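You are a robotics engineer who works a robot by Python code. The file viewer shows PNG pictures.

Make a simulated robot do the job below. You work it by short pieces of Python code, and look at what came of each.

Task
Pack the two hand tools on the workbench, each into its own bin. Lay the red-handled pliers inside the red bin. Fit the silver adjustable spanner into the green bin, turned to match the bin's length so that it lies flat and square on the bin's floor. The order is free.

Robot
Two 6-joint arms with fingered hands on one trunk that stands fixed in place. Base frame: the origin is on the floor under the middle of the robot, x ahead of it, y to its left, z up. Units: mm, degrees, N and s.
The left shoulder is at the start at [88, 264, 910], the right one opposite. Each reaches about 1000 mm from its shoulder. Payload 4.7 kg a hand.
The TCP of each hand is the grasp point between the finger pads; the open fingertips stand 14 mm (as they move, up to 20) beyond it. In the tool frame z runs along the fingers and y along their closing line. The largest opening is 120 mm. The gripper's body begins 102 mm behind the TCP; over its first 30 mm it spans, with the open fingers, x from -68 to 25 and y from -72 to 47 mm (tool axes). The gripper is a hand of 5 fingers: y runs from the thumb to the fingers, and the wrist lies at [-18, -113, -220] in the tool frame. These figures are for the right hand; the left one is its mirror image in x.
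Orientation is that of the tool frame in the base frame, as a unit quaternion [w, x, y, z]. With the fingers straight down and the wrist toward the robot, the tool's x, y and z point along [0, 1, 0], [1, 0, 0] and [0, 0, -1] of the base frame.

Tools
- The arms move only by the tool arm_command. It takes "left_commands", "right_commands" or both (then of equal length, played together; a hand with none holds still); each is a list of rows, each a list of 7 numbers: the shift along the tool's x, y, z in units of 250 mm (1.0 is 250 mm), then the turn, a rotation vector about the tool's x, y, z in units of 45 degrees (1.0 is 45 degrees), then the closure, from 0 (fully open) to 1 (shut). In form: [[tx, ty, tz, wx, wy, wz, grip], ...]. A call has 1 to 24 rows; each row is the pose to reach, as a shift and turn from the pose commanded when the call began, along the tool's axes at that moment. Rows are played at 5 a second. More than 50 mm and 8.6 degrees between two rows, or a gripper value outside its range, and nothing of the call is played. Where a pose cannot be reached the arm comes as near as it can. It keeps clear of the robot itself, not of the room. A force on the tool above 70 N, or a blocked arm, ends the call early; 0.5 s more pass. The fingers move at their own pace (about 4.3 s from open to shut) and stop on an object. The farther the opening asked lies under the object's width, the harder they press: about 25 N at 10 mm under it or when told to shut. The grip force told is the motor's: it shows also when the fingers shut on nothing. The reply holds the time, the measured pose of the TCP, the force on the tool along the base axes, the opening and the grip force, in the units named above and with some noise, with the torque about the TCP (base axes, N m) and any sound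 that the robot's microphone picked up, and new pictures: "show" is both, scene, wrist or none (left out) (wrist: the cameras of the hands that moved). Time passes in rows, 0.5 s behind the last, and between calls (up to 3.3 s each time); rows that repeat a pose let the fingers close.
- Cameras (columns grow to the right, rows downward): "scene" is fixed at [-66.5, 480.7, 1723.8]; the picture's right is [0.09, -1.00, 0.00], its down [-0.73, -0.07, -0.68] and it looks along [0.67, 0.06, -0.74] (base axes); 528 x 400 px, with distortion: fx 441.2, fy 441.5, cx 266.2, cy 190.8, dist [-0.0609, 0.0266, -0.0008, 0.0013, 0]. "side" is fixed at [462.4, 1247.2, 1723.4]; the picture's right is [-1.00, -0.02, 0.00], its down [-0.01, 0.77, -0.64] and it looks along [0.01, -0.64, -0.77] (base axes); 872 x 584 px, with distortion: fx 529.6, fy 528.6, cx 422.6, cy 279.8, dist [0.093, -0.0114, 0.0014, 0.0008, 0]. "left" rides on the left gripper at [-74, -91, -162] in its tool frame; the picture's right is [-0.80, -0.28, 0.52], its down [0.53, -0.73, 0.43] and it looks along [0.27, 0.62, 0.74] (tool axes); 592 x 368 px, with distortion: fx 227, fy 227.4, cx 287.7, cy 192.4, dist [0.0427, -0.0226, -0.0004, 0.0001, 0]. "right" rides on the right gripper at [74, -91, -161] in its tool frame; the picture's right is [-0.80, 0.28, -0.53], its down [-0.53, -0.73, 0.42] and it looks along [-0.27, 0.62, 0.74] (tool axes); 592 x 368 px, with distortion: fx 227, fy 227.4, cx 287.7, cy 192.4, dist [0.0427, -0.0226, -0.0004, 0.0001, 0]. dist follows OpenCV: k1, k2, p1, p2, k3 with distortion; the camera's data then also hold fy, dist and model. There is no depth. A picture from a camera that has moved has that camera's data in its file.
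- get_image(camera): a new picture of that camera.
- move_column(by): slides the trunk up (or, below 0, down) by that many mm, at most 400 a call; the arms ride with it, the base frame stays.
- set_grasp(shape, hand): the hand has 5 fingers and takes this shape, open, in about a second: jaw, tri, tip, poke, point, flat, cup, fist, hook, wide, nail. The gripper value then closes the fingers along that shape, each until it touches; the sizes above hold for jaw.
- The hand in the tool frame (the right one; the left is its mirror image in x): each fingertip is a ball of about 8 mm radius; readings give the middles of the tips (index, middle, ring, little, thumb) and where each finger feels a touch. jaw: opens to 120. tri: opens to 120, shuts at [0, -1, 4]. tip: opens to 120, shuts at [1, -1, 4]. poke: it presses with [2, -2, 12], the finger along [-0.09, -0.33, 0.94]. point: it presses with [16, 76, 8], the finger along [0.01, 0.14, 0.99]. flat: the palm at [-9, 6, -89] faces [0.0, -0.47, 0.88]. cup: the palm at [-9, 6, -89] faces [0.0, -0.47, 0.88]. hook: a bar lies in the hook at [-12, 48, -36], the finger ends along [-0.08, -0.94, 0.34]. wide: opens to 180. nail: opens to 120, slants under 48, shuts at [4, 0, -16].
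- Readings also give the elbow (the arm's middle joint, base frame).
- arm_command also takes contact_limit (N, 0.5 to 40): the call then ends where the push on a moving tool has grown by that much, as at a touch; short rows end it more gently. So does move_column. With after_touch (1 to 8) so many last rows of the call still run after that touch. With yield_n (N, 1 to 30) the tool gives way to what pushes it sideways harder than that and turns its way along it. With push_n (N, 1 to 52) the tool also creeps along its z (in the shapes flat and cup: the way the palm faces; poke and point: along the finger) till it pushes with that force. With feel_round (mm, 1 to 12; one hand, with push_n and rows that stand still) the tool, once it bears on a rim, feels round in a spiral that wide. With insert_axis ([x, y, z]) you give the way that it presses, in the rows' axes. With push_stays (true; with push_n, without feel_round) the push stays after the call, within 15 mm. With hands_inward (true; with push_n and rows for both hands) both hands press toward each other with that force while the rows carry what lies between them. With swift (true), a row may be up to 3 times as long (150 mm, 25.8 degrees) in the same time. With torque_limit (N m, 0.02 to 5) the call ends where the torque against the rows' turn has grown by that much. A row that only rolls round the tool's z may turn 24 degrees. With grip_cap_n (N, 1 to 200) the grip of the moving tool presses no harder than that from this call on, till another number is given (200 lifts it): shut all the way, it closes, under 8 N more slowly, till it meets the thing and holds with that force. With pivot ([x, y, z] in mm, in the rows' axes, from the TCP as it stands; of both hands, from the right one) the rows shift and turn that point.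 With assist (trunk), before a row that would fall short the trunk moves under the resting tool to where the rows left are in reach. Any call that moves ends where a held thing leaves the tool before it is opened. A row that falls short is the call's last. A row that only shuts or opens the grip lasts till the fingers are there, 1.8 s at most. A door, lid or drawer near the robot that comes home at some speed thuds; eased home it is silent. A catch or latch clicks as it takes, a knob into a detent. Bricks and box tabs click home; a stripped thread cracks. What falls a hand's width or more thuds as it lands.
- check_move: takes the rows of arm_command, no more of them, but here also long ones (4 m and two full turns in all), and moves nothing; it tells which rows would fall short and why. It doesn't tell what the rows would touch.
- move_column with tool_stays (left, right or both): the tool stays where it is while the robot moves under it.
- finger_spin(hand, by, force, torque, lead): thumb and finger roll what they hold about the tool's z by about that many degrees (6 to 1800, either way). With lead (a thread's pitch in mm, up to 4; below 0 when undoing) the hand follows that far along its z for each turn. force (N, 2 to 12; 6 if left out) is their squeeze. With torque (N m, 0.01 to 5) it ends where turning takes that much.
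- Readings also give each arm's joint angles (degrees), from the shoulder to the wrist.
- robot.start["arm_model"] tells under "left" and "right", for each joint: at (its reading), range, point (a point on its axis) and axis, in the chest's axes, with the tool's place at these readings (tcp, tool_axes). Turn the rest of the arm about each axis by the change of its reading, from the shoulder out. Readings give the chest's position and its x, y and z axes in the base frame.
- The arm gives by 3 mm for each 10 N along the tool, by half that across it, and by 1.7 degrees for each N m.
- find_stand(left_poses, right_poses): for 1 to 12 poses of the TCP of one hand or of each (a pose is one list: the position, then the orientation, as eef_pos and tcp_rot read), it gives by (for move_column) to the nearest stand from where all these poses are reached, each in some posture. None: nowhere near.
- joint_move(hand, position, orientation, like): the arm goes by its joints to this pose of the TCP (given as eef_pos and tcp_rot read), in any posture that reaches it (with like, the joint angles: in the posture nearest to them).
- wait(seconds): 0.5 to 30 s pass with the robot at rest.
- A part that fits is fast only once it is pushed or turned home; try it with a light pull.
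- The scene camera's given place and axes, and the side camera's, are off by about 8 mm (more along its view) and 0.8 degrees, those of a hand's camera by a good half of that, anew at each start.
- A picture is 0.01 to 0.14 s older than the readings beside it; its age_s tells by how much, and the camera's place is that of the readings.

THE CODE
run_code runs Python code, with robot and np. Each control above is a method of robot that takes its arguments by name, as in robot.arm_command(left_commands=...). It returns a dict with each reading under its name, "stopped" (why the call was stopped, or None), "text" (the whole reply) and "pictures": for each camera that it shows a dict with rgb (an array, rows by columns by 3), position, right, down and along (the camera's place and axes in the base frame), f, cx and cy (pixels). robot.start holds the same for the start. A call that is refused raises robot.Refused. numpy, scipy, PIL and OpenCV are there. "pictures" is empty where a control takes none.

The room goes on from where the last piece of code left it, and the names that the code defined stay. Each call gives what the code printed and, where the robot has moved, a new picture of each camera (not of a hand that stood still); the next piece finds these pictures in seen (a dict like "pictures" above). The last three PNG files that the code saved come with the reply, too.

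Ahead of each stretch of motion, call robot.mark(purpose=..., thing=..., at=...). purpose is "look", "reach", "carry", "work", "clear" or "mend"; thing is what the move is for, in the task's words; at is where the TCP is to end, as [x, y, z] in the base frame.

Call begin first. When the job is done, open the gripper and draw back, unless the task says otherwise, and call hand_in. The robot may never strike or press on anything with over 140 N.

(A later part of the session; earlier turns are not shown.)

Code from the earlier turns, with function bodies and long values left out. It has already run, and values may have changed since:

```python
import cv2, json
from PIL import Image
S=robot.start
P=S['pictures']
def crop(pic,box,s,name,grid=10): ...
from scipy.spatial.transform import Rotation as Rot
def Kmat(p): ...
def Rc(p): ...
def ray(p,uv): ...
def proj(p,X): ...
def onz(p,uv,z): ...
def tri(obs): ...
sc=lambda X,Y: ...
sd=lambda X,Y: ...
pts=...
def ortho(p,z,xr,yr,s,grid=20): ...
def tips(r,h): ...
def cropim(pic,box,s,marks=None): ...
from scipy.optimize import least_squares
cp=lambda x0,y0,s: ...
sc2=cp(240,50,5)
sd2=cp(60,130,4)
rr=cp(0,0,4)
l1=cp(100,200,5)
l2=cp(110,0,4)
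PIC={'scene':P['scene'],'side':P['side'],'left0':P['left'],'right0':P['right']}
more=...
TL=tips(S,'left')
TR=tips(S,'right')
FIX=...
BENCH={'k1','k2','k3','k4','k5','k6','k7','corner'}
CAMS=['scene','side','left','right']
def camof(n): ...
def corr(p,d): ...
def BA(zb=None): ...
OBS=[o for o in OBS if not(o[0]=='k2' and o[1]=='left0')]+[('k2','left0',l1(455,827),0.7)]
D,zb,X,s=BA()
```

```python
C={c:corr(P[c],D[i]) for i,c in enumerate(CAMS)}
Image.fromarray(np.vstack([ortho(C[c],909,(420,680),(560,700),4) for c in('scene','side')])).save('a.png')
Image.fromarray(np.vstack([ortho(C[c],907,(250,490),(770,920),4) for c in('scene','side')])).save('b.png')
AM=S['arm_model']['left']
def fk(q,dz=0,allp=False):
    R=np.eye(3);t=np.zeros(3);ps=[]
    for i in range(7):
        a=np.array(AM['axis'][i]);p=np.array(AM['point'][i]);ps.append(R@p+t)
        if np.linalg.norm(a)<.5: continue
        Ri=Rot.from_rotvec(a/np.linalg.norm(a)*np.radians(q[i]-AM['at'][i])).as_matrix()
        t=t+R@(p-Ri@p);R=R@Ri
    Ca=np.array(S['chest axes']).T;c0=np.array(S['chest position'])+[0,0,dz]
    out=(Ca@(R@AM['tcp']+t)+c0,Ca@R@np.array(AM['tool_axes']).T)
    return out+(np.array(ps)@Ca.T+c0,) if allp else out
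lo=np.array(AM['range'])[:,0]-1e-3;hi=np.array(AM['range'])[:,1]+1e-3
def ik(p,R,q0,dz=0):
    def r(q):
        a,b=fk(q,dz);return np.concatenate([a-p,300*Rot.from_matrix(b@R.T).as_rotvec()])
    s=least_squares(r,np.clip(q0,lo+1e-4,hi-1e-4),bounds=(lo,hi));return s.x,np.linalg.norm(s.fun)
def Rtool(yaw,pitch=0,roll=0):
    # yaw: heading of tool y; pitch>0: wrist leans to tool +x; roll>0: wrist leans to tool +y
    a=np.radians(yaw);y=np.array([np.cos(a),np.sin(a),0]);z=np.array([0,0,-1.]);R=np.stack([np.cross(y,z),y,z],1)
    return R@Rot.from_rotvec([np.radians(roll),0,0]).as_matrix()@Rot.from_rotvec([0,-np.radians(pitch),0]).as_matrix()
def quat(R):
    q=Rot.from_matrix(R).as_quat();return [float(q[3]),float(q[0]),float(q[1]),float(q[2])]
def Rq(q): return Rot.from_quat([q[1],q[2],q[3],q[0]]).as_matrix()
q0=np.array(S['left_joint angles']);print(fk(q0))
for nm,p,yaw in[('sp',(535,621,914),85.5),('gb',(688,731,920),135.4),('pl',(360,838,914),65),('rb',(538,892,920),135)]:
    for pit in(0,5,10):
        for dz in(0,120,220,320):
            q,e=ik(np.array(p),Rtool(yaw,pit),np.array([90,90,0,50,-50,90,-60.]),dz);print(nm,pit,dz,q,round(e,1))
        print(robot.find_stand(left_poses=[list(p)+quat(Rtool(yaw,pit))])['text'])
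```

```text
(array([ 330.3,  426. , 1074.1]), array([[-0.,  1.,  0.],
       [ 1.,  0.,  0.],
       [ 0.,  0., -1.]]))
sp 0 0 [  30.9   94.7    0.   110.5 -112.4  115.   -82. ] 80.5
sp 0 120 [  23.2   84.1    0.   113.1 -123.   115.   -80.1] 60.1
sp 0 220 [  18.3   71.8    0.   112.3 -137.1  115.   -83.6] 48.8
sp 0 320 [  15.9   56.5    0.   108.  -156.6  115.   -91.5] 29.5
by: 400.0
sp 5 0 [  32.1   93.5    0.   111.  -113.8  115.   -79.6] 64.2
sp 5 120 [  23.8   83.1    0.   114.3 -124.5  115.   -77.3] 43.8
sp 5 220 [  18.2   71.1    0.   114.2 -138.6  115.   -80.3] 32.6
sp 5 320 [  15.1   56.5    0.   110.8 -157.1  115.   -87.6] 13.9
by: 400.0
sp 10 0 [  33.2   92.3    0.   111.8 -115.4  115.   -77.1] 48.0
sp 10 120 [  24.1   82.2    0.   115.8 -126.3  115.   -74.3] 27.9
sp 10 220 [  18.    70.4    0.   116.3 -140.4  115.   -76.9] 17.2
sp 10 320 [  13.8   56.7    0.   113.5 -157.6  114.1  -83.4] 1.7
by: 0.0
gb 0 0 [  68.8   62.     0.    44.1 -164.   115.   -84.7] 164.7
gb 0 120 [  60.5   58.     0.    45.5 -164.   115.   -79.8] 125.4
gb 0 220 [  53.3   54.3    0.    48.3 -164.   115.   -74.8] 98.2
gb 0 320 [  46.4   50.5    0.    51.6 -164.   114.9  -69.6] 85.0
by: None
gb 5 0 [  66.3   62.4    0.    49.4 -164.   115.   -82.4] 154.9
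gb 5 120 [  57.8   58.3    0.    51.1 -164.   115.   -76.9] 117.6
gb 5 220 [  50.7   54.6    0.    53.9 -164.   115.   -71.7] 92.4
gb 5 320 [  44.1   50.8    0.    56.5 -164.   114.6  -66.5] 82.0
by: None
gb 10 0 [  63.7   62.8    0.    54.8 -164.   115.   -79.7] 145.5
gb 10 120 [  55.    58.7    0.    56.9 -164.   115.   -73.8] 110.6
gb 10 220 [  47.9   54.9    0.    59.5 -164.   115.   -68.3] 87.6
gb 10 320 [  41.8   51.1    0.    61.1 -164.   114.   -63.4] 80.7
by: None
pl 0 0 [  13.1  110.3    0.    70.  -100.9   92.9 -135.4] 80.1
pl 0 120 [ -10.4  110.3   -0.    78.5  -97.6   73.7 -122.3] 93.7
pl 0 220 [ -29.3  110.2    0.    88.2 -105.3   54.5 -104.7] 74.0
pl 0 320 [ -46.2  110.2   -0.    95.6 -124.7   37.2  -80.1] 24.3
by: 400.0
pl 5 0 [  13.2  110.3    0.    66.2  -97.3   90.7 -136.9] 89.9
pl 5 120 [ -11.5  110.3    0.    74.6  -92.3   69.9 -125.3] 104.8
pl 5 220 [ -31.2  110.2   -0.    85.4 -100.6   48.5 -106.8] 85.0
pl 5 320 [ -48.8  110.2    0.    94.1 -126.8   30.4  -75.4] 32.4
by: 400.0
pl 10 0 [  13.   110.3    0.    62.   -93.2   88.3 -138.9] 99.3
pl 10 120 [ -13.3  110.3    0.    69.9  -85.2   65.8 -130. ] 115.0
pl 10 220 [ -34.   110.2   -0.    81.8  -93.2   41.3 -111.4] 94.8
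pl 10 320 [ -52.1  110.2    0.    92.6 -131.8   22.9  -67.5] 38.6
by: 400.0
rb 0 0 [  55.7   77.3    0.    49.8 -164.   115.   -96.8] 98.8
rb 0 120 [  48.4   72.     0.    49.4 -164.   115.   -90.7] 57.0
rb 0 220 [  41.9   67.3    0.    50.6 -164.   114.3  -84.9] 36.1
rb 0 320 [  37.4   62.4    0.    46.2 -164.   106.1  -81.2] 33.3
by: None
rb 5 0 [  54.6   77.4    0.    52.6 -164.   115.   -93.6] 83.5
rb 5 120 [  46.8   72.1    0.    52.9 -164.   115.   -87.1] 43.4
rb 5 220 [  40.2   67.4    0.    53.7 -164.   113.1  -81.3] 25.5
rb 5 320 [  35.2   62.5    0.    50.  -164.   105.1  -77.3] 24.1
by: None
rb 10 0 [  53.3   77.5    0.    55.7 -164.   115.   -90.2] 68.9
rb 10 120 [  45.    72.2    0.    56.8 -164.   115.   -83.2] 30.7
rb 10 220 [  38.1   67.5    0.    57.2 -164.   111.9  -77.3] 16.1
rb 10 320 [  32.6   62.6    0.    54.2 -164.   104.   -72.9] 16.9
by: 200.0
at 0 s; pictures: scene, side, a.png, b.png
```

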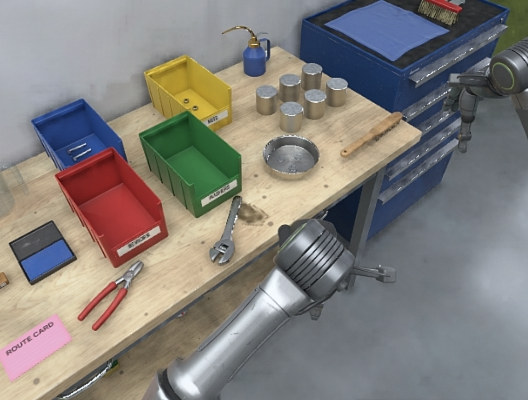

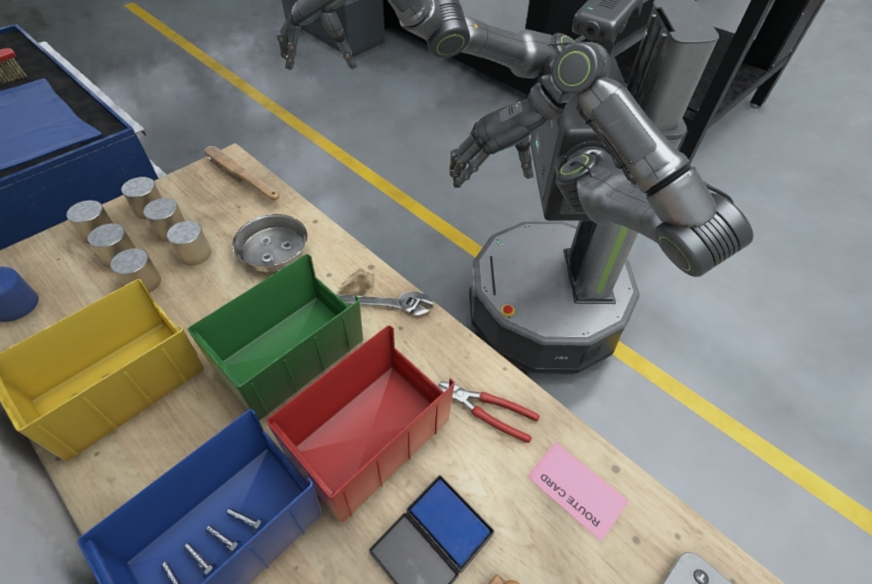

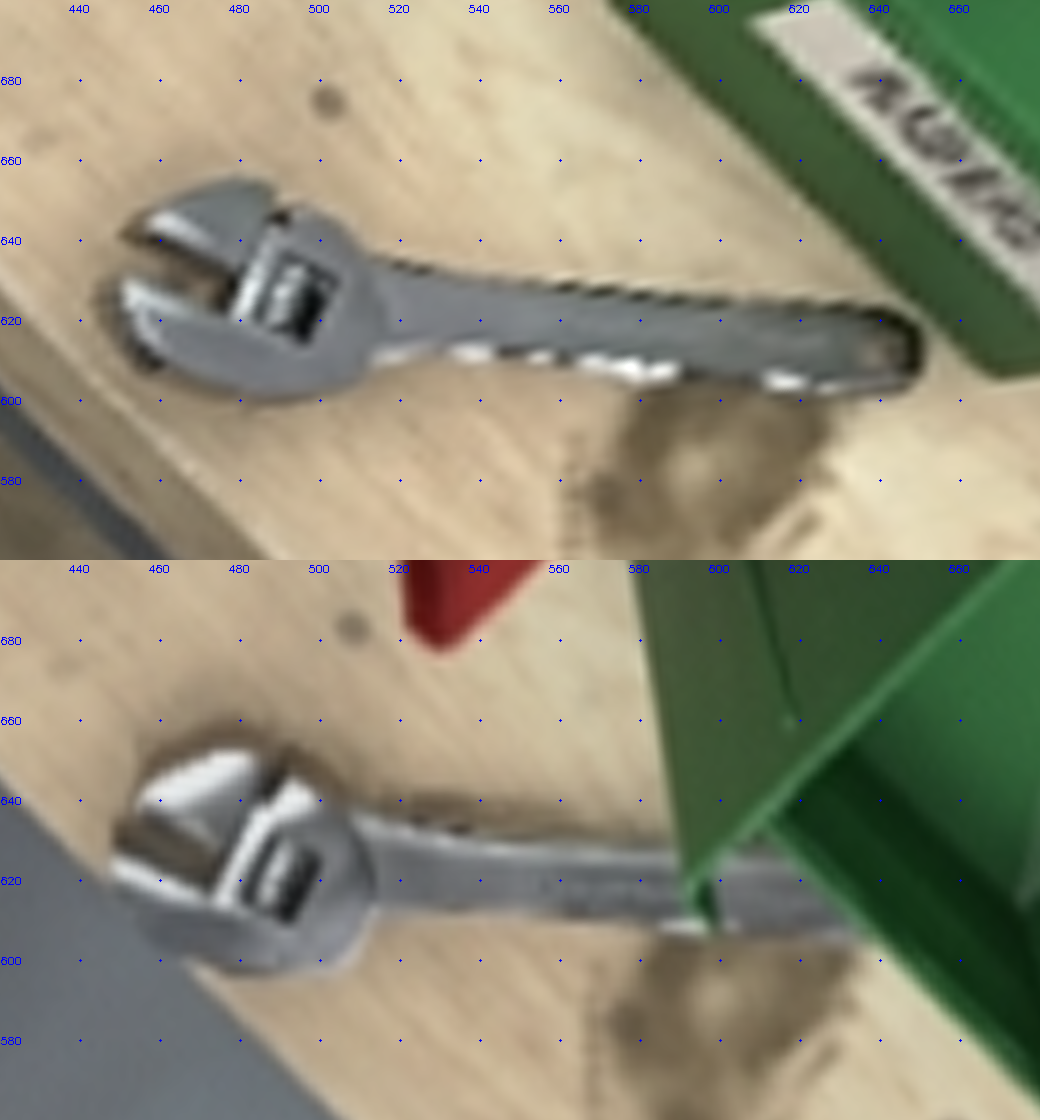

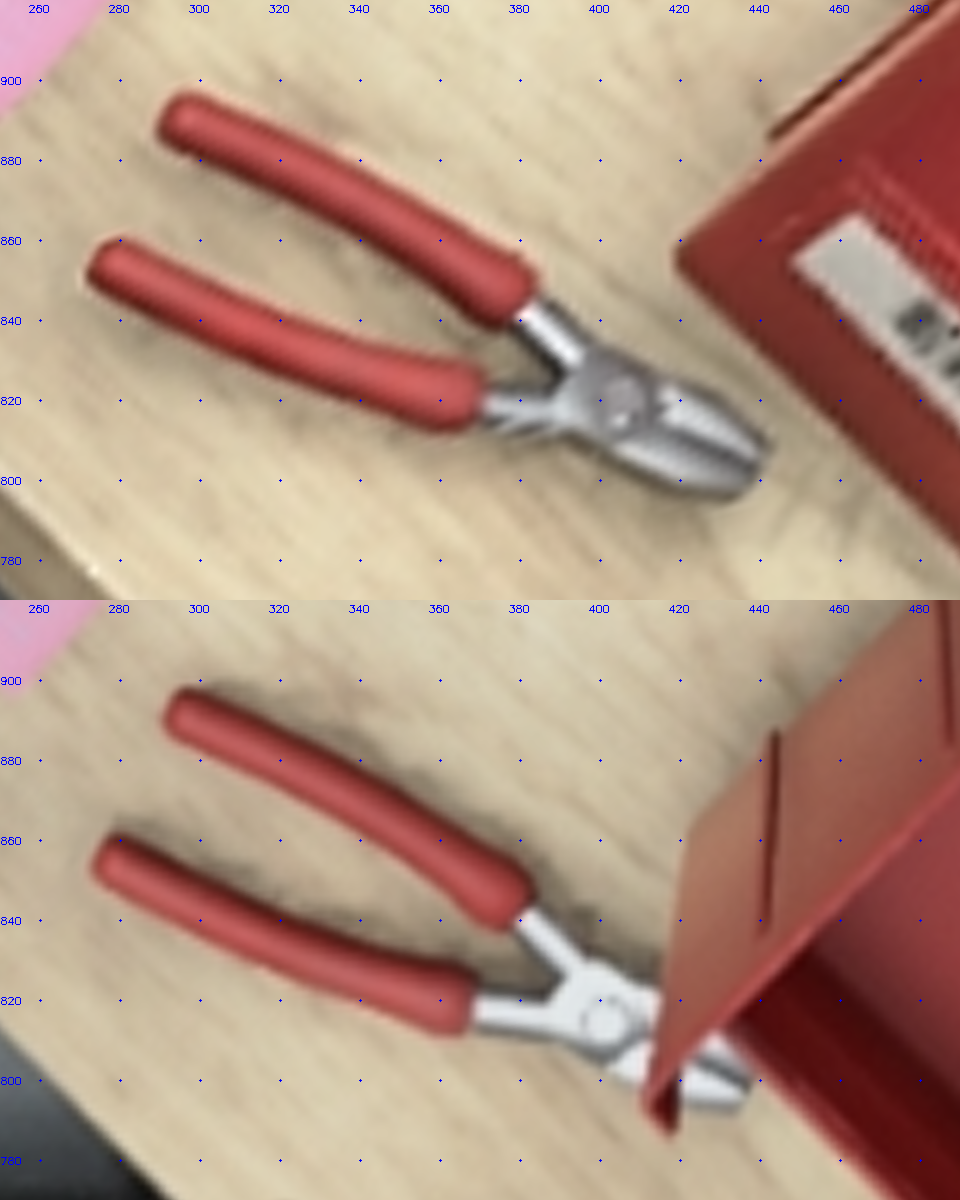

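```python
AX=[np.array(a)/max(np.linalg.norm(a),1e-9) for a in AM['axis']];PT=[np.array(p) for p in AM['point']];AT=np.array(AM['at'])
RT0=np.array(AM['tool_axes']).T
WT=RT0.T@(PT[5]-AM['tcp']);print('wrist',WT)
CA=np.array(S['chest axes']).T;C0=np.array(S['chest position'])+(np.array(S['left_eef_pos'])-fk(q0)[0])
def rod(a,deg):
    t=np.radians(deg);K=np.array([[0,-a[2],a[1]],[a[2],0,-a[0]],[-a[1],a[0],0]]);return np.eye(3)+np.sin(t)*K+(1-np.cos(t))*K@K
def arm3(q3):
    R=np.eye(3);t=np.zeros(3);ax=[];ps=[]
    for i,qq in zip((0,1,3),q3):
        ax.append(R@AX[i]);ps.append(R@PT[i]+t);Ri=rod(AX[i],qq-AT[i]);t=t+R@(PT[i]-Ri@PT[i]);R=R@Ri
    w=R@PT[5]+t
    return w,R,np.stack([np.cross(a,w-p) for a,p in zip(ax,ps)],1)*np.pi/180,ps[2]
wrap=lambda a:(a+180)%360-180
def sol3(w,s):
    q=np.array(s,float)
    for _ in range(40):
        p,R,J,e=arm3(q);d=w-p
        if np.linalg.norm(d)<.05: return wrap(q),R,e
        dq=J.T@np.linalg.solve(J@J.T+.02*np.eye(3),d);q+=dq*min(1,25/np.abs(dq).max())
    return None
def ang(a,u,v):
    u=u-a*(a@u);v=v-a*(a@v);return np.degrees(np.arctan2(a@np.cross(u,v),u@v))
def wrist(M):
    a,b,c=AX[4],AX[5],AX[6];t=M@c;out=[]
    for sg in(1,-1):
        b2=sg*np.cross(a,t);b2/=np.linalg.norm(b2);d5=ang(a,b,b2);R5=rod(a,d5);d6=ang(b,c,R5.T@t);R56=R5@rod(b,d6);d7=ang(c,b,R56.T@M@b)
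        out.append(wrap(AT[4:]+[d5,d6,d7]))
    return out
def allik(p,R,dz,seeds=((30,90,70),(120,10,60),(100,100,70),(-20,90,60),(160,60,60))):
    w=CA.T@(np.array(p)+R@WT-C0-[0,0,dz]);got=[];out=[]
    for s in seeds:
        r=sol3(w,s)
        if r is None or any(np.abs(r[0]-g).max()<1 for g in got): continue
        got.append(r[0])
        for wq in wrist(r[1].T@CA.T@R@RT0.T):
            q=np.array([r[0][0],r[0][1],0,r[0][2],*wq]);m=np.minimum(q-lo,hi-q);m[2]=99
            out.append((m.min(),q,CA@r[2]+C0+[0,0,dz]))
    return sorted(out,key=lambda o:-o[0])
print(allik(S['left_eef_pos'],Rq(S['left_tcp_rot']),0))
for nm,p,yaw,sg in[('sp',(535,621,914),85.5,1),('gb',(688,731,920),135.4,1),('sp',(535,621,914),-94.5,-1),('gb',(700,715,920),-44.6,-1),('gb2',(727,737,920),-44.6,-1),('pl',(360,838,914),65,1),('rb',(545,900,920),135,1),('pl',(360,838,914),-115,-1),('rb',(560,885,920),-45,-1)]:
    for pit in(0,10,20,30):
        row=[]
        for dz in(-100,0,100,200,300,400,500,560):
            o=allik(p,Rtool(yaw,sg*pit),dz);row.append('%5.0f'%o[0][0] if o else '   --')
        print(nm,yaw,sg*pit,' '.join(row))
```

```text
wrist [  17.8 -113.4 -220.3]
[(np.float64(24.14959888819098), array([ 54.9, 121.9,   0. , 119.5, 122.9, -90.9,  40.1]), array([  21. ,  635.9, 1113.6])), (np.float64(24.14920684369278), array([  54.9,  121.9,    0. ,  119.5,  -57.1,   90.9, -139.9]), array([  21. ,  635.9, 1113.6])), (np.float64(-1.8232737895090452), array([  75.6,   98.1,    0. ,  120.7,  116.5, -116.8,   55.3]), array([ 168.2,  664.1, 1051.9])), (np.float64(-1.8236658340072438), array([  75.6,   98.1,    0. ,  120.7,  -63.5,  116.8, -124.7]), array([ 168.2,  664.1, 1051.9]))]
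sp 85.5 0    -8    -5    -6   -10   -11    -1    12    20
sp 85.5 10    -3     1     1    -4    -2     7    19    28
sp 85.5 20   -25    10    10     4     9    17    29    37
sp 85.5 30    14    25    21    18    19    27    38    46
gb 135.4 0    --    --    --    --    --    --    --    --
gb 135.4 10    --     1    -6    -3     4    16    --    --
gb 135.4 20     1    -8    -8    -5     3    13    25    --
gb 135.4 30    -5    -9    -8    -3     4    15    29    18
sp -94.5 0   -33    -2   -12    -4     1     6    11    16
sp -94.5 -10    -0     3     4     9    13    17    20    22
sp -94.5 -20   -13     2    15    23    27    28    29    30
sp -94.5 -30    12    19    33    39    40    39    38    38
gb -44.6 0    --    --    --    --    --    --    --    --
gb -44.6 -10    --    --    17    25    33    28    --    --
gb -44.6 -20    14    16    26    35    42    48    32    --
gb -44.6 -30    15    25    36    45    53    59    47    33
gb2 -44.6 0    --    --    --    --    --    --    --    --
gb2 -44.6 -10    --    --    --    --    --    --    --    --
gb2 -44.6 -20    --    18    25    33    40    29    --    --
gb2 -44.6 -30    21    25    34    43    51    47    29    --
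pl 65 0    --    --    --    --    --    33    45    49
pl 65 10    --    --    --    --    --    24    40    45
pl 65 20    --    --    --    --    --    19    36    42
pl 65 30    --    --    --    --    --    17    34    41
rb 135 0    --    --    --    10    18    --    --    --
rb 135 10    --     4     0     4    11    22    --    --
rb 135 20     5    -1    -0     5    12    22    36    --
rb 135 30     0     2     3     9    16    25    38    33
pl -115 0    --    --   -29   -22   -14    --    --    --
pl -115 -10    --    --   -28   -19   -11    --    --    --
pl -115 -20    --    --   -26   -16    -9    --    --    --
pl -115 -30    --    --    --   -14    -9    --    --    --
rb -45 0    --    --    --    --    --    --    --    --
rb -45 -10    --    --    --    --    --    --    --    --
rb -45 -20    --    --    19    29    26    --    --    --
rb -45 -30    --    22    36    47    46    37    --    --
at 0 s; pictures: none, as the robot has not moved
```

```python
def plane(p,O,U,V,ur,vr,s,grid=20):
    us=np.arange(ur[0],ur[1],1/s); vs=np.arange(vr[0],vr[1],1/s)
    A,B=np.meshgrid(us,vs); W=np.array(O)+A.reshape(-1,1)*U+B.reshape(-1,1)*V
    c=(W-p['position'])@Rc(p).T; x=c[:,0]/c[:,2]; y=c[:,1]/c[:,2]; r2=x*x+y*y
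    k1,k2,p1,p2,k3=p['dist']; f=1+k1*r2+k2*r2*r2
    u=(x*f+2*p1*x*y+p2*(r2+2*x*x))*p['f']+p['cx']; v=(y*f+p1*(r2+2*y*y)+2*p2*x*y)*p['fy']+p['cy']
    u[(c[:,2]<=0)|(r2>3.2)]=-10
    im=cv2.remap(np.ascontiguousarray(p['rgb']).astype(np.uint8),u.reshape(A.shape).astype(np.float32),v.reshape(A.shape).astype(np.float32),cv2.INTER_CUBIC)
    gu=range((int(ur[0])//grid+1)*grid,int(ur[1]),grid);gv=range((int(vr[0])//grid+1)*grid,int(vr[1]),grid)
    for a in gu:
        cv2.putText(im,str(a),(int((a-ur[0])*s)-12,12),0,0.35,(255,255,0),1)
        for b in gv: cv2.circle(im,(int((a-ur[0])*s),int((b-vr[0])*s)),1,(255,255,0),-1)
    for b in gv: cv2.putText(im,str(b),(0,int((b-vr[0])*s)+4),0,0.35,(255,255,0),1)
    return im
Rr=Rq(S['right_tcp_rot']);Rl=Rq(S['left_tcp_rot'])
Image.fromarray(np.hstack([plane(C['side'],np.array(S['right_eef_pos'])+8*Rr[:,0],Rr[:,1],Rr[:,2],(-120,100),(-200,30),3),plane(C['side'],np.array(S['left_eef_pos']),Rl[:,1],Rl[:,2],(-120,100),(-200,30),3)])).save('a.png')
def binframe(c):
    BL,BR,FL,FR=[X[c+k][:2] for k in('BL','BR','FL','FR')];o=(BL+BR+FL+FR)/4;u=BL+BR-FL-FR;u/=np.linalg.norm(u)
    return np.array([*o,0]),np.array([*u,0]),np.array([-u[1],u[0],0])
EZ=np.array([0,0,1.])
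for c,n in(('g','b.png'),('r','c.png')):
    o,u,v=binframe(c);print(o,np.degrees(np.arctan2(u[1],u[0])))
    Image.fromarray(np.vstack([np.hstack([plane(C[k],o+z*EZ,u,-v,(-135,135),(-90,90),2.6) for k in('scene','side')]) for z in(1022,903)])).save(n)
```

```text
[705.5 733.3   0. ] 45.411407943612325
[550.  887.6   0. ] 45.7665883775924
at 0 s; pictures: a.png, b.png, c.png
```

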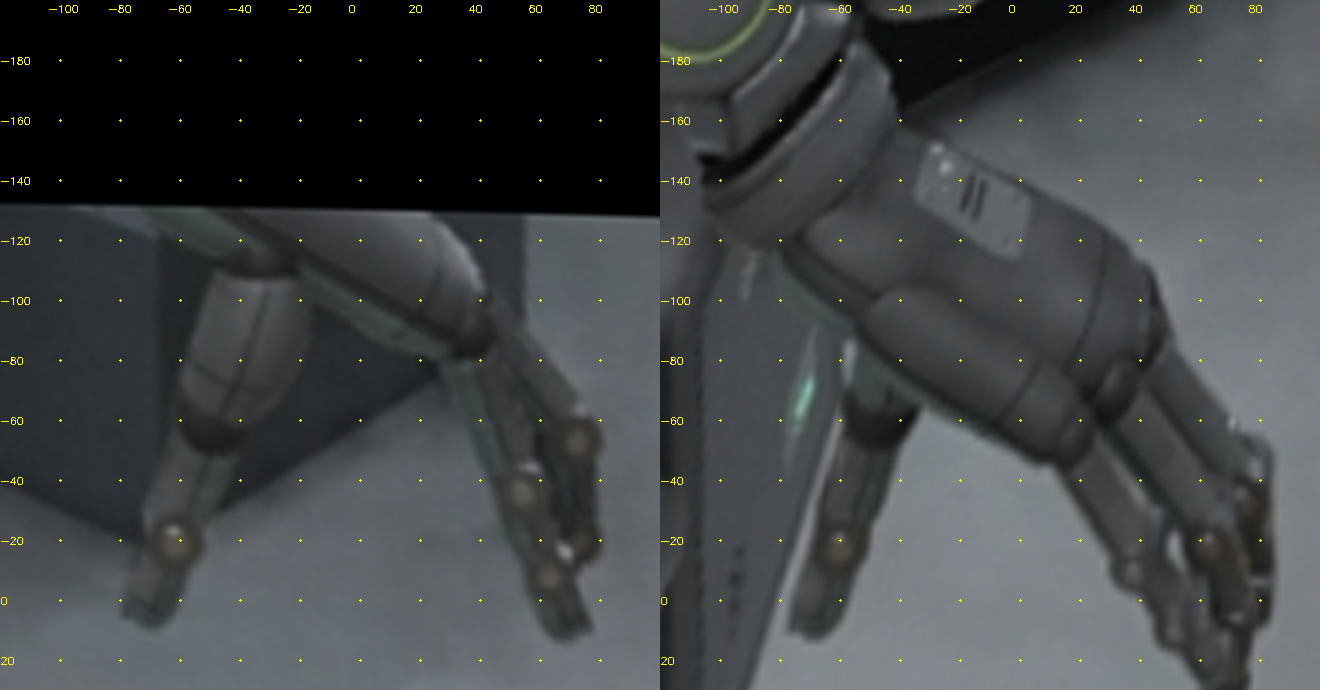

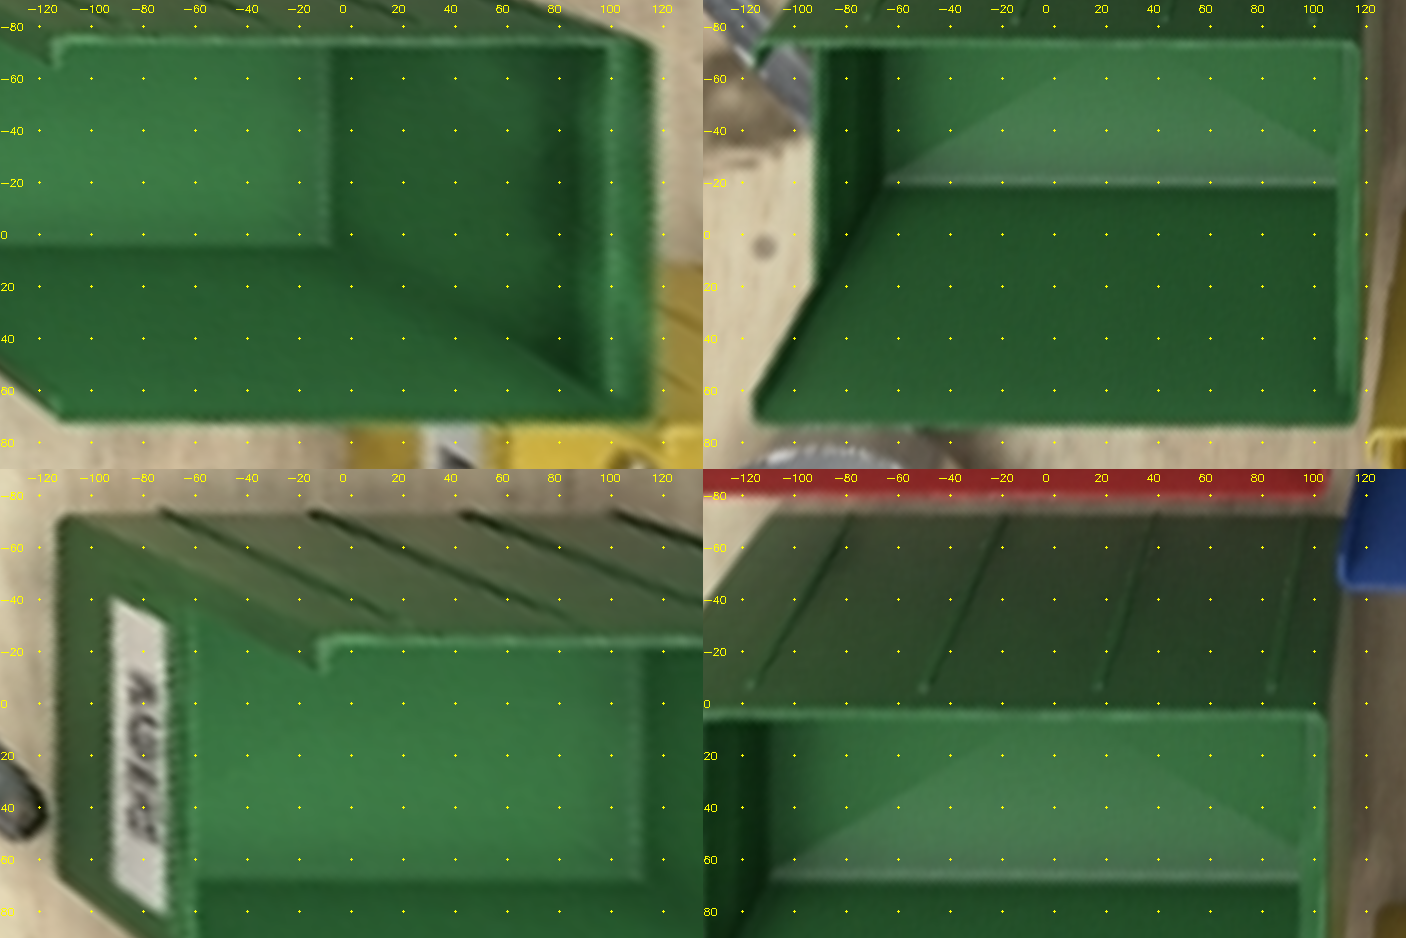

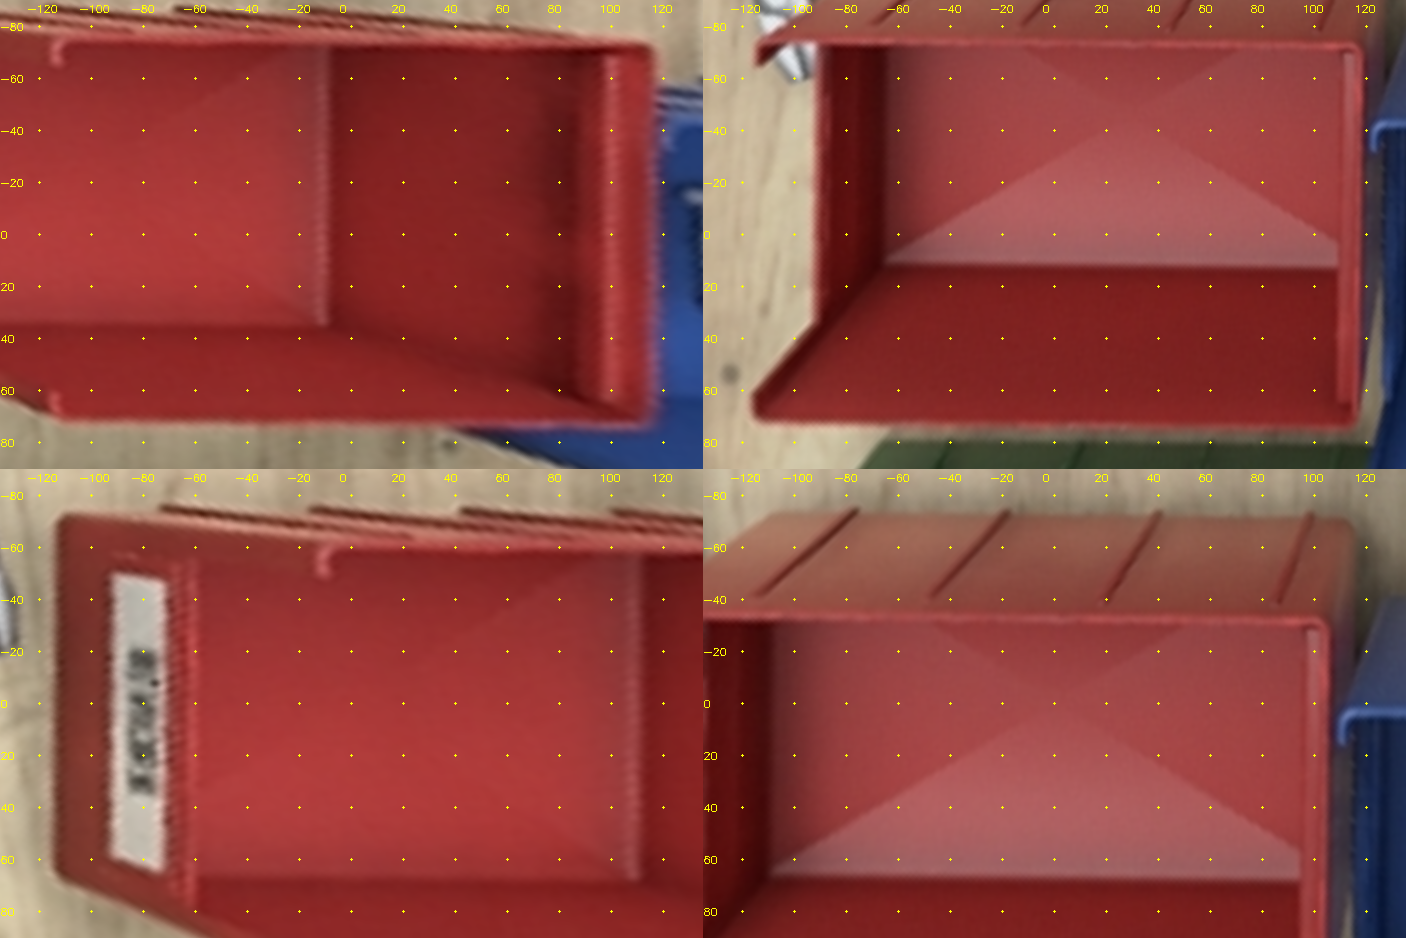

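```python
go,gu,gv=binframe('g');ro,ru,rv=binframe('r')
for dz in(380,420,460):
  print('dz',dz)
  for nm,p,yaw,pits in[('sp',(533,621,913),85.5,(0,4)),('gb',go-16*gu+0*gv+917*EZ,135.4,(4,6,8,10,12)),('spB',(533,621,913),-94.5,(0,-4)),('gbB',go-16*gu+0*gv+917*EZ,-44.6,(-4,-6,-8,-10,-12)),('pl',(360,838,914),65,(0,5)),('rb',ro-10*ru-5*rv+918*EZ,135.7,(0,3,6,9))]:
    for pit in pits:
        o=allik(p,Rtool(yaw,pit),dz)
        print(' ',nm,pit,' | '.join('%3.0f %s'%(m,np.round(q).astype(int)) for m,q,e in o if m>-3))
```

```text
dz 380
  sp 0  -3 [  16   48    0  106   11 -118   84]
  sp 4   0 [  14   49    0  108   13 -115   88] |  -3 [  14   49    0  108 -167  115  -92]
  gb 4 
  gb 6  12 [ 63  39   0  14 -10 -94 113]
  gb 8  16 [ 57  40   0  25  -9 -99 114]
  gb 10  14 [  54   39    0   32   -9 -101  115]
  gb 12  13 [  52   39    0   36   -9 -102  116]
  spB 0   5 [  26   58    0   62   90 -110 -101] |   5 [ 26  58   0  62 -90 110  79]
  spB -4  10 [  23   60    0   65   93 -105 -102] |  10 [ 23  60   0  65 -87 105  78]
  gbB -4 
  gbB -6 
  gbB -8  24 [  46   56    0   26 -104   78   93] |  24 [ 46  56   0  26  76 -78 -87]
  gbB -10  30 [  42   56    0   32 -103   76   95] |  30 [ 42  56   0  32  77 -76 -85]
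  gbB -12  35 [  40   56    0   37 -102   75   97] |  35 [ 40  56   0  37  78 -75 -83]
  pl 0  28 [ -38   97    0   98 -133   44  -85] |  28 [-38  97   0  98  47 -44  95] |  -2 [ -68  123    0   96 -152   23  -37] |  -2 [-68 123   0  96  28 -23 143]
  pl 5  21 [ -45  101    0   97 -136   34  -75] |  21 [-45 101   0  97  44 -34 105] |  -1 [ -67  119    0   96 -160   21  -31] |  -1 [-67 119   0  96  20 -21 149]
  rb 0  20 [ 49  55   0  23   2 -95  98]
  rb 3  17 [ 43  55   0  33   5 -98 101]
  rb 6  15 [  39   56    0   40    7 -100  105]
  rb 9  15 [  36   56    0   46    8 -100  108]
dz 420
  sp 0   2 [  14   44    0  103    7 -113   83]
  sp 4   5 [  12   45    0  106    9 -110   87]
  gb 4 
  gb 6 
  gb 8 
  gb 10  20 [ 56  38   0  22 -10 -93 118]
  gb 12  19 [ 53  38   0  29  -9 -96 119]
  spB 0   7 [  26   55    0   59   86 -108 -105] |   7 [ 26  55   0  59 -94 108  75]
  spB -4  11 [  23   57    0   62   89 -104 -106] |  11 [ 23  57   0  62 -91 104  74]
  gbB -4 
  gbB -6 
  gbB -8 
  gbB -10  22 [  44   54    0   24 -103   73   89] |  22 [ 44  54   0  24  77 -73 -91]
  gbB -12  29 [  40   54    0   31 -102   72   92] |  29 [ 40  54   0  31  78 -72 -88]
  pl 0  36 [-30  85   0  95  42 -51  86] |  26 [ -30   85    0   95 -138   51  -94]
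  pl 5  32 [-34  87   0  95  42 -43  91] |  26 [ -34   87    0   95 -138   43  -89]
  rb 0 
  rb 3  23 [ 44  53   0  25   3 -91 102]
  rb 6  21 [ 39  53   0  34   5 -94 106]
  rb 9  20 [ 36  54   0  41   7 -95 109]
dz 460
  sp 0   6 [  12   41    0  100    4 -109   83]
  sp 4   9 [  10   42    0  102    5 -106   87]
  gb 4 
  gb 6 
  gb 8 
  gb 10 
  gb 12 
  spB 0   9 [  26   53    0   54   82 -106 -110] |   9 [ 26  53   0  54 -98 106  70]
  spB -4  13 [  23   54    0   58   86 -102 -110] |  13 [ 23  54   0  58 -94 102  70]
  gbB -4 
  gbB -6 
  gbB -8 
  gbB -10 
  gbB -12  15 [  45   52    0   17 -102   69   81] |  15 [ 45  52   0  17  78 -69 -99]
  pl 0  41 [-25  77   0  92  37 -54  80] |  21 [ -25   77    0   92 -143   54 -100]
  pl 5  38 [-28  78   0  92  38 -46  84] |  22 [ -28   78    0   92 -142   46  -96]
  rb 0 
  rb 3 
  rb 6  22 [ 42  51   0  24   3 -86 106]
  rb 9  27 [ 37  51   0  33   4 -88 110]
at 0 s; pictures: none, as the robot has not moved
```

```python
def show(o): return ' | '.join('%3.0f %s'%(m,np.round(q).astype(int)) for m,q,e in o if m>-3)
for dz in range(0,451,50): print(dz,show(allik(S['left_eef_pos'],Rl,dz)))
for p,yaw in(((345,600,1070),35),((350,680,1060),50),((355,740,1050),60),((355,790,1040),65),((358,830,1040),65)):
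    print(p,yaw)
    for dz in range(0,401,100): print('  ',dz,show(allik(p,Rtool(yaw),dz)))
import inspect
print([m for m in dir(robot) if not m.startswith('_')])
```

```text
0  24 [ 55 122   0 120 123 -91  40] |  24 [  55  122    0  120  -57   91 -140] |  -2 [  76   98    0  121  116 -117   55] |  -2 [  76   98    0  121  -64  117 -125]
50 
100 
150 
200 
250 
300 
350 
400 
450 
(345, 600, 1070) 35
   0 
   100 
   200 
   300 
   400 
(350, 680, 1060) 50
   0 
   100 
   200 
   300 
   400 
(355, 740, 1050) 60
   0 
   100 
   200 
   300 
   400 
(355, 790, 1040) 65
   0 
   100 
   200 
   300 
   400 
(358, 830, 1040) 65
   0 
   100 
   200 
   300 
   400 
['Refused', 'start']
at 0 s; pictures: none, as the robot has not moved
```

```python
for p,yaw,pit in(((500,580,1060),85,4),((500,580,1060),85,12),((520,600,1050),85,8),((480,600,1060),75,8),((450,650,1060),80,0)):
    print(p,yaw,pit)
    for dz in (0,80,160,240,320,400): print('  ',dz,show(allik(p,Rtool(yaw,pit),dz)))
def sweep(qa,qb,dz,n=10):
    for t in np.linspace(0,1,n+1):
        p,R,ps=fk(qa+(qb-qa)*t,dz,True);print('  %.1f'%t,p,'wrist',ps[5],'elbow',ps[3])
o=[x for x in allik((500,580,1060),Rtool(85,12),0) if x[1][5]<0][0]
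sweep(q0,o[1],0)
print()
o=[x for x in allik((520,600,1050),Rtool(85,4),400) if x[1][5]<0][0]
sweep(q0,o[1],400)
```

```text
(500, 580, 1060) 85 4
   0 
   80 
   160  -2 [-12 149   0 111 -76  66 -67] |  -2 [-12 149   0 111 104 -66 113]
   240  -2 [-21 149   0 116 -84  58 -55] |  -2 [-21 149   0 116  96 -58 125]
   320 
   400 
(500, 580, 1060) 85 12
   0 
   80   1 [  0 146   0 108 -76  72 -69] |   1 [  0 146   0 108 104 -72 111]
   160   5 [ -6 142   0 116 -85  67 -57] |   5 [ -6 142   0 116  95 -67 123]
   240   5 [-16 142   0 121 -94  60 -45] |   5 [-16 142   0 121  86 -60 135]
   320  -0 [ -30  147    0  124 -106   50  -29] |  -0 [-30 147   0 124  74 -50 151]
   400 
(520, 600, 1050) 85 8
   0 
   80  -2 [ -8 149   0 101 -72  69 -75] |  -2 [ -8 149   0 101 108 -69 105]
   160   1 [-14 146   0 109 -80  63 -64] |   1 [-14 146   0 109 100 -63 116]
   240  -0 [-23 147   0 114 -88  55 -52] |  -0 [-23 147   0 114  92 -55 128]
   320 
   400 
(480, 600, 1060) 75 8
   0   3 [  7 144   0  97 -71  79 -93] |   3 [  7 144   0  97 109 -79  87]
   80  11 [  7 137   0 108 -81  78 -81] |  11 [  7 137   0 108  99 -78  99]
   160  18 [  4 129   0 117 -91  78 -71] |  18 [  4 129   0 117  89 -78 109]
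   240  20 [  -6  127    0  122 -100   72  -61] |  20 [ -6 127   0 122  80 -72 119] |   2 [  23   93    0  124   66 -113  107] |   2 [  23   93    0  124 -114  113  -73]
   320  13 [ -23  134    0  125 -110   58  -47] |  13 [-23 134   0 125  70 -58 133] |   5 [  14   86    0  127   57 -110  108] |   5 [  14   86    0  127 -123  110  -72]
   400   4 [   8   75    0  127   44 -111  105] |   4 [   8   75    0  127 -136  111  -75] |   3 [ -42  144    0  124 -125   45  -24] |   3 [-42 144   0 124  55 -45 156]
(450, 650, 1060) 80 0
   0   5 [  4 142   0  91 -74  88 -98] |   5 [  4 142   0  91 106 -88  82]
   80  14 [  6 133   0 102 -83  88 -88] |  14 [  6 133   0 102  97 -88  92]
   160  22 [  5 125   0 111 -92  90 -79] |  22 [  5 125   0 111  88 -90 101]
   240  27 [ -2 120   0 117 -99  86 -71] |  27 [ -2 120   0 117  81 -86 109] |   5 [  16  100    0  118   70 -110  103] |   5 [  16  100    0  118 -110  110  -77]
   320  19 [ -21  128    0  119 -104   68  -59] |  19 [-21 128   0 119  76 -68 121] |   6 [   9   92    0  121   61 -109  106] |   6 [   9   92    0  121 -119  109  -74]
   400   8 [ -41  139    0  119 -112   50  -42] |   8 [-41 139   0 119  68 -50 138] |   4 [   5   80    0  122   48 -111  103] |   4 [   5   80    0  122 -132  111  -77]
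  0.0 [ 330.3  426.  1074.1] wrist [ 216.1  443.1 1294.1] elbow [  19.4  634.4 1114.9]
  0.1 [ 343.1  330.6 1108.4] wrist [ 233.4  450.1 1296.6] elbow [  10.4  623.4 1130.3]
  0.2 [ 368.5  269.3 1184.7] wrist [ 251.1  456.3 1298.5] elbow [   4.8  610.8 1147.3]
  0.3 [ 415.9  262.7 1273.8] wrist [ 269.4  461.6 1299.8] elbow [   2.8  596.7 1165.3]
  0.4 [ 478.3  310.7 1339.4] wrist [ 288.4  465.9 1300.3] elbow [   4.6  581.4 1183.9]
  0.5 [ 537.3  392.5 1357.7] wrist [ 308.2  469.2 1299.8] elbow [  10.3  565.1 1202.5]
  0.6 [ 575.7  478.8 1327.3] wrist [ 329.1  471.5 1298.2] elbow [  20.1  547.9 1220.4]
  0.7 [ 586.4  545.8 1264.2] wrist [ 351.1  472.6 1295.3] elbow [  33.7  530.1 1237.1]
  0.8 [ 572.4  583.2 1189.6] wrist [ 374.2  472.7 1290.7] elbow [  51.1  511.9 1252.1]
  0.9 [ 540.7  591.9 1119.7] wrist [ 398.4  471.7 1284.1] elbow [  72.   493.5 1264.7]
  1.0 [ 496.7  577.1 1063.4] wrist [ 423.7  469.7 1275.3] elbow [  96.1  475.  1274.5]

  0.0 [ 330.3  426.  1474.1] wrist [ 216.1  443.1 1694.1] elbow [  19.4  634.4 1514.9]
  0.1 [ 351.2  352.8 1467.6] wrist [ 256.2  446.2 1677.4] elbow [  14.6  618.7 1538.7]
  0.2 [ 393.1  302.7 1480.3] wrist [ 295.5  449.4 1655.5] elbow [  19.1  600.4 1564.9]
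  0.3 [ 456.8  288.6 1488.4] wrist [ 333.4  452.9 1628. ] elbow [  33.7  580.3 1591. ]
  0.4 [ 526.5  309.8 1470.5] wrist [ 369.2  456.7 1594.7] elbow [  58.6  559.3 1614.2]
  0.5 [ 580.9  353.  1420.8] wrist [ 401.9  461.  1555.1] elbow [  92.8  538.4 1631.8]
  0.6 [ 608.9  401.2 1349. ] wrist [ 430.4  465.7 1509.3] elbow [ 135.1  518.2 1641.3]
  0.7 [ 613.5  445.6 1269.1] wrist [ 453.3  470.9 1457.3] elbow [ 183.2  499.7 1640.7]
  0.8 [ 601.6  488.9 1190. ] wrist [ 469.1  476.3 1399.8] elbow [ 234.5  483.2 1628.6]
  0.9 [ 572.4  539.  1115.7] wrist [ 476.4  481.8 1337.6] elbow [ 286.   469.1 1604. ]
  1.0 [ 516.7  597.1 1053.3] wrist [ 473.8  487.  1271.9] elbow [ 334.5  457.6 1567.1]
at 0 s; pictures: none, as the robot has not moved
```

```python
def ikB(p,R,dz,seed=(20,55,80)):
    o=[x for x in allik(p,R,dz,seeds=(seed,)) if x[1][5]<0]
    if not o: return None
    m,q,e=o[0];sv=np.linalg.svd(arm3(q[[0,1,3]])[2]*180/np.pi)[1][-1]
    return m,q,sv
def sh(o): return '--' if o is None else 'm%3.0f sv%4.0f %s'%(o[0],o[2],np.round(o[1]).astype(int))
for dz in(420,450):
    print('dz',dz)
    for p,yaw,pit in[((356,840,z),62,2) for z in(914,940,960,980,1000)]+[((380,810,970),62,2),((380,810,970),70,2),((390,800,990),75,2),((400,790,990),90,2),((430,780,1000),110,2),((430,780,1045),110,2),((480,815,1045),135,3)]+[(ro-8*ru-5*rv+z*EZ,135,pp) for z in(1045,917) for pp in(2,4,6)]+[((537,621,z),85.5,3) for z in(913,950,990,1020,1050)]+[((500,700,1045),110,3)]+[(go-12*gu-0*gv+z*EZ,135.4,pp) for z in(1045,1000,917) for pp in(3,5,7)]:
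        print('  ',np.array(p),yaw,pit,sh(ikB(p,Rtool(yaw,pit),dz)))
```

```text
dz 420
   [356 840 914] 62 2 m 33 sv 124 [-33  87   0  95  43 -44  86]
   [356 840 940] 62 2 m 27 sv  86 [-39  95   0  96  45 -39  93]
   [356 840 960] 62 2 m 16 sv  26 [-50 106   0  97  43 -31 107]
   [356 840 980] 62 2 --
   [ 356  840 1000] 62 2 --
   [380 810 970] 62 2 m 23 sv  36 [-43 104   0 101  45 -39 104]
   [380 810 970] 70 2 m 31 sv  67 [-35  98   0 102  47 -52 102]
   [390 800 990] 75 2 m 34 sv  57 [-32 100   0 104  50 -58 106]
   [400 790 990] 90 2 m 32 sv 122 [-16  87   0 104  47 -83 107]
   [ 430  780 1000] 110 2 m  6 sv 177 [   3   74    0   98   39 -109  111]
   [ 430  780 1045] 110 2 m  5 sv 156 [   4   79    0   99   45 -110  113]
   [ 480  815 1045] 135 3 m -9 sv 168 [  25   66    0   75   26 -124  113]
   [ 548.   878.4 1045. ] 135 2 m  8 sv  83 [  46   59    0   39    5 -107   96]
   [ 548.   878.4 1045. ] 135 4 m  7 sv  95 [  44   60    0   43    6 -108   98]
   [ 548.   878.4 1045. ] 135 6 m  7 sv 104 [  41   60    0   47    8 -108  101]
   [548.  878.4 917. ] 135 2 m 17 sv  27 [ 48  53   0  19   1 -88 101]
   [548.  878.4 917. ] 135 4 m 24 sv  53 [ 43  53   0  28   4 -91 103]
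   [548.  878.4 917. ] 135 6 m 22 sv  70 [ 40  53   0  34   5 -93 105]
   [537 621 913] 85.5 3 m  4 sv 243 [  13   45    0  104    8 -111   86]
   [537 621 950] 85.5 3 m -0 sv 242 [  14   48    0  107   12 -115   87]
   [537 621 990] 85.5 3 m -4 sv 237 [  17   51    0  109   16 -119   88]
   [ 537  621 1020] 85.5 3 m -7 sv 232 [  19   54    0  111   20 -122   89]
   [ 537  621 1050] 85.5 3 m-10 sv 225 [  21   57    0  112   23 -125   90]
   [ 500  700 1045] 110 3 m-13 sv 210 [  19   63    0  101   27 -128  107]
   [ 697.1  724.7 1045. ] 135.4 3 --
   [ 697.1  724.7 1045. ] 135.4 5 m  9 sv  45 [  64   43    0   25  -10 -106  107]
   [ 697.1  724.7 1045. ] 135.4 7 m  6 sv  65 [  61   43    0   31  -10 -109  108]
   [ 697.1  724.7 1000. ] 135.4 3 --
   [ 697.1  724.7 1000. ] 135.4 5 m 14 sv  17 [ 65  41   0  16 -11 -98 110]
   [ 697.1  724.7 1000. ] 135.4 7 m 12 sv  50 [  60   41    0   26   -9 -103  111]
   [697.1 724.7 917. ] 135.4 3 --
   [697.1 724.7 917. ] 135.4 5 --
   [697.1 724.7 917. ] 135.4 7 --
dz 450
   [356 840 914] 62 2 m 37 sv 153 [-29  80   0  93  40 -47  81]
   [356 840 940] 62 2 m 33 sv 129 [-33  86   0  95  42 -45  86]
   [356 840 960] 62 2 m 29 sv 103 [-37  91   0  96  44 -42  90]
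   [356 840 980] 62 2 m 23 sv  64 [-43  99   0  97  45 -37  98]
   [ 356  840 1000] 62 2 --
   [380 810 970] 62 2 m 34 sv 105 [-32  91   0 100  43 -49  91]
   [380 810 970] 70 2 m 38 sv 118 [-28  88   0 101  43 -58  95]
   [390 800 990] 75 2 m 41 sv 111 [-25  89   0 103  44 -65  99]
   [400 790 990] 90 2 m 30 sv 150 [-14  81   0 103  42 -85 104]
   [ 430  780 1000] 110 2 m  7 sv 188 [   3   70    0   96   35 -108  110]
   [ 430  780 1045] 110 2 m  6 sv 171 [   3   76    0   98   41 -109  112]
   [ 480  815 1045] 135 3 m -7 sv 168 [  23   64    0   74   24 -122  113]
   [ 548.   878.4 1045. ] 135 2 m 11 sv  78 [  45   58    0   37    5 -104   98]
   [ 548.   878.4 1045. ] 135 4 m 10 sv  90 [  42   58    0   41    6 -105  100]
   [ 548.   878.4 1045. ] 135 6 m 10 sv 101 [  40   59    0   45    8 -105  102]
   [548.  878.4 917. ] 135 2 --
   [548.  878.4 917. ] 135 4 m 14 sv  19 [ 47  51   0  16   1 -83 103]
   [548.  878.4 917. ] 135 6 m 24 sv  49 [ 41  52   0  26   3 -87 106]
   [537 621 913] 85.5 3 m  8 sv 242 [  11   42    0  102    6 -107   85]
   [537 621 950] 85.5 3 m  3 sv 243 [  13   45    0  105    9 -112   86]
   [537 621 990] 85.5 3 m -1 sv 241 [  15   49    0  108   13 -116   87]
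   [ 537  621 1020] 85.5 3 m -4 sv 237 [  17   51    0  109   16 -119   88]
   [ 537  621 1050] 85.5 3 m -7 sv 232 [  19   54    0  111   20 -122   89]
   [ 500  700 1045] 110 3 m-10 sv 215 [  18   60    0  100   24 -125  106]
   [ 697.1  724.7 1045. ] 135.4 3 --
   [ 697.1  724.7 1045. ] 135.4 5 m 13 sv  31 [  64   42    0   20  -10 -102  109]
   [ 697.1  724.7 1045. ] 135.4 7 m 10 sv  56 [  60   42    0   28   -9 -105  110]
   [ 697.1  724.7 1000. ] 135.4 3 --
   [ 697.1  724.7 1000. ] 135.4 5 --
   [ 697.1  724.7 1000. ] 135.4 7 m 17 sv  29 [ 61  40   0  19 -10 -97 113]
   [697.1 724.7 917. ] 135.4 3 --
   [697.1 724.7 917. ] 135.4 5 --
   [697.1 724.7 917. ] 135.4 7 --
at 0 s; pictures: none, as the robot has not moved
```

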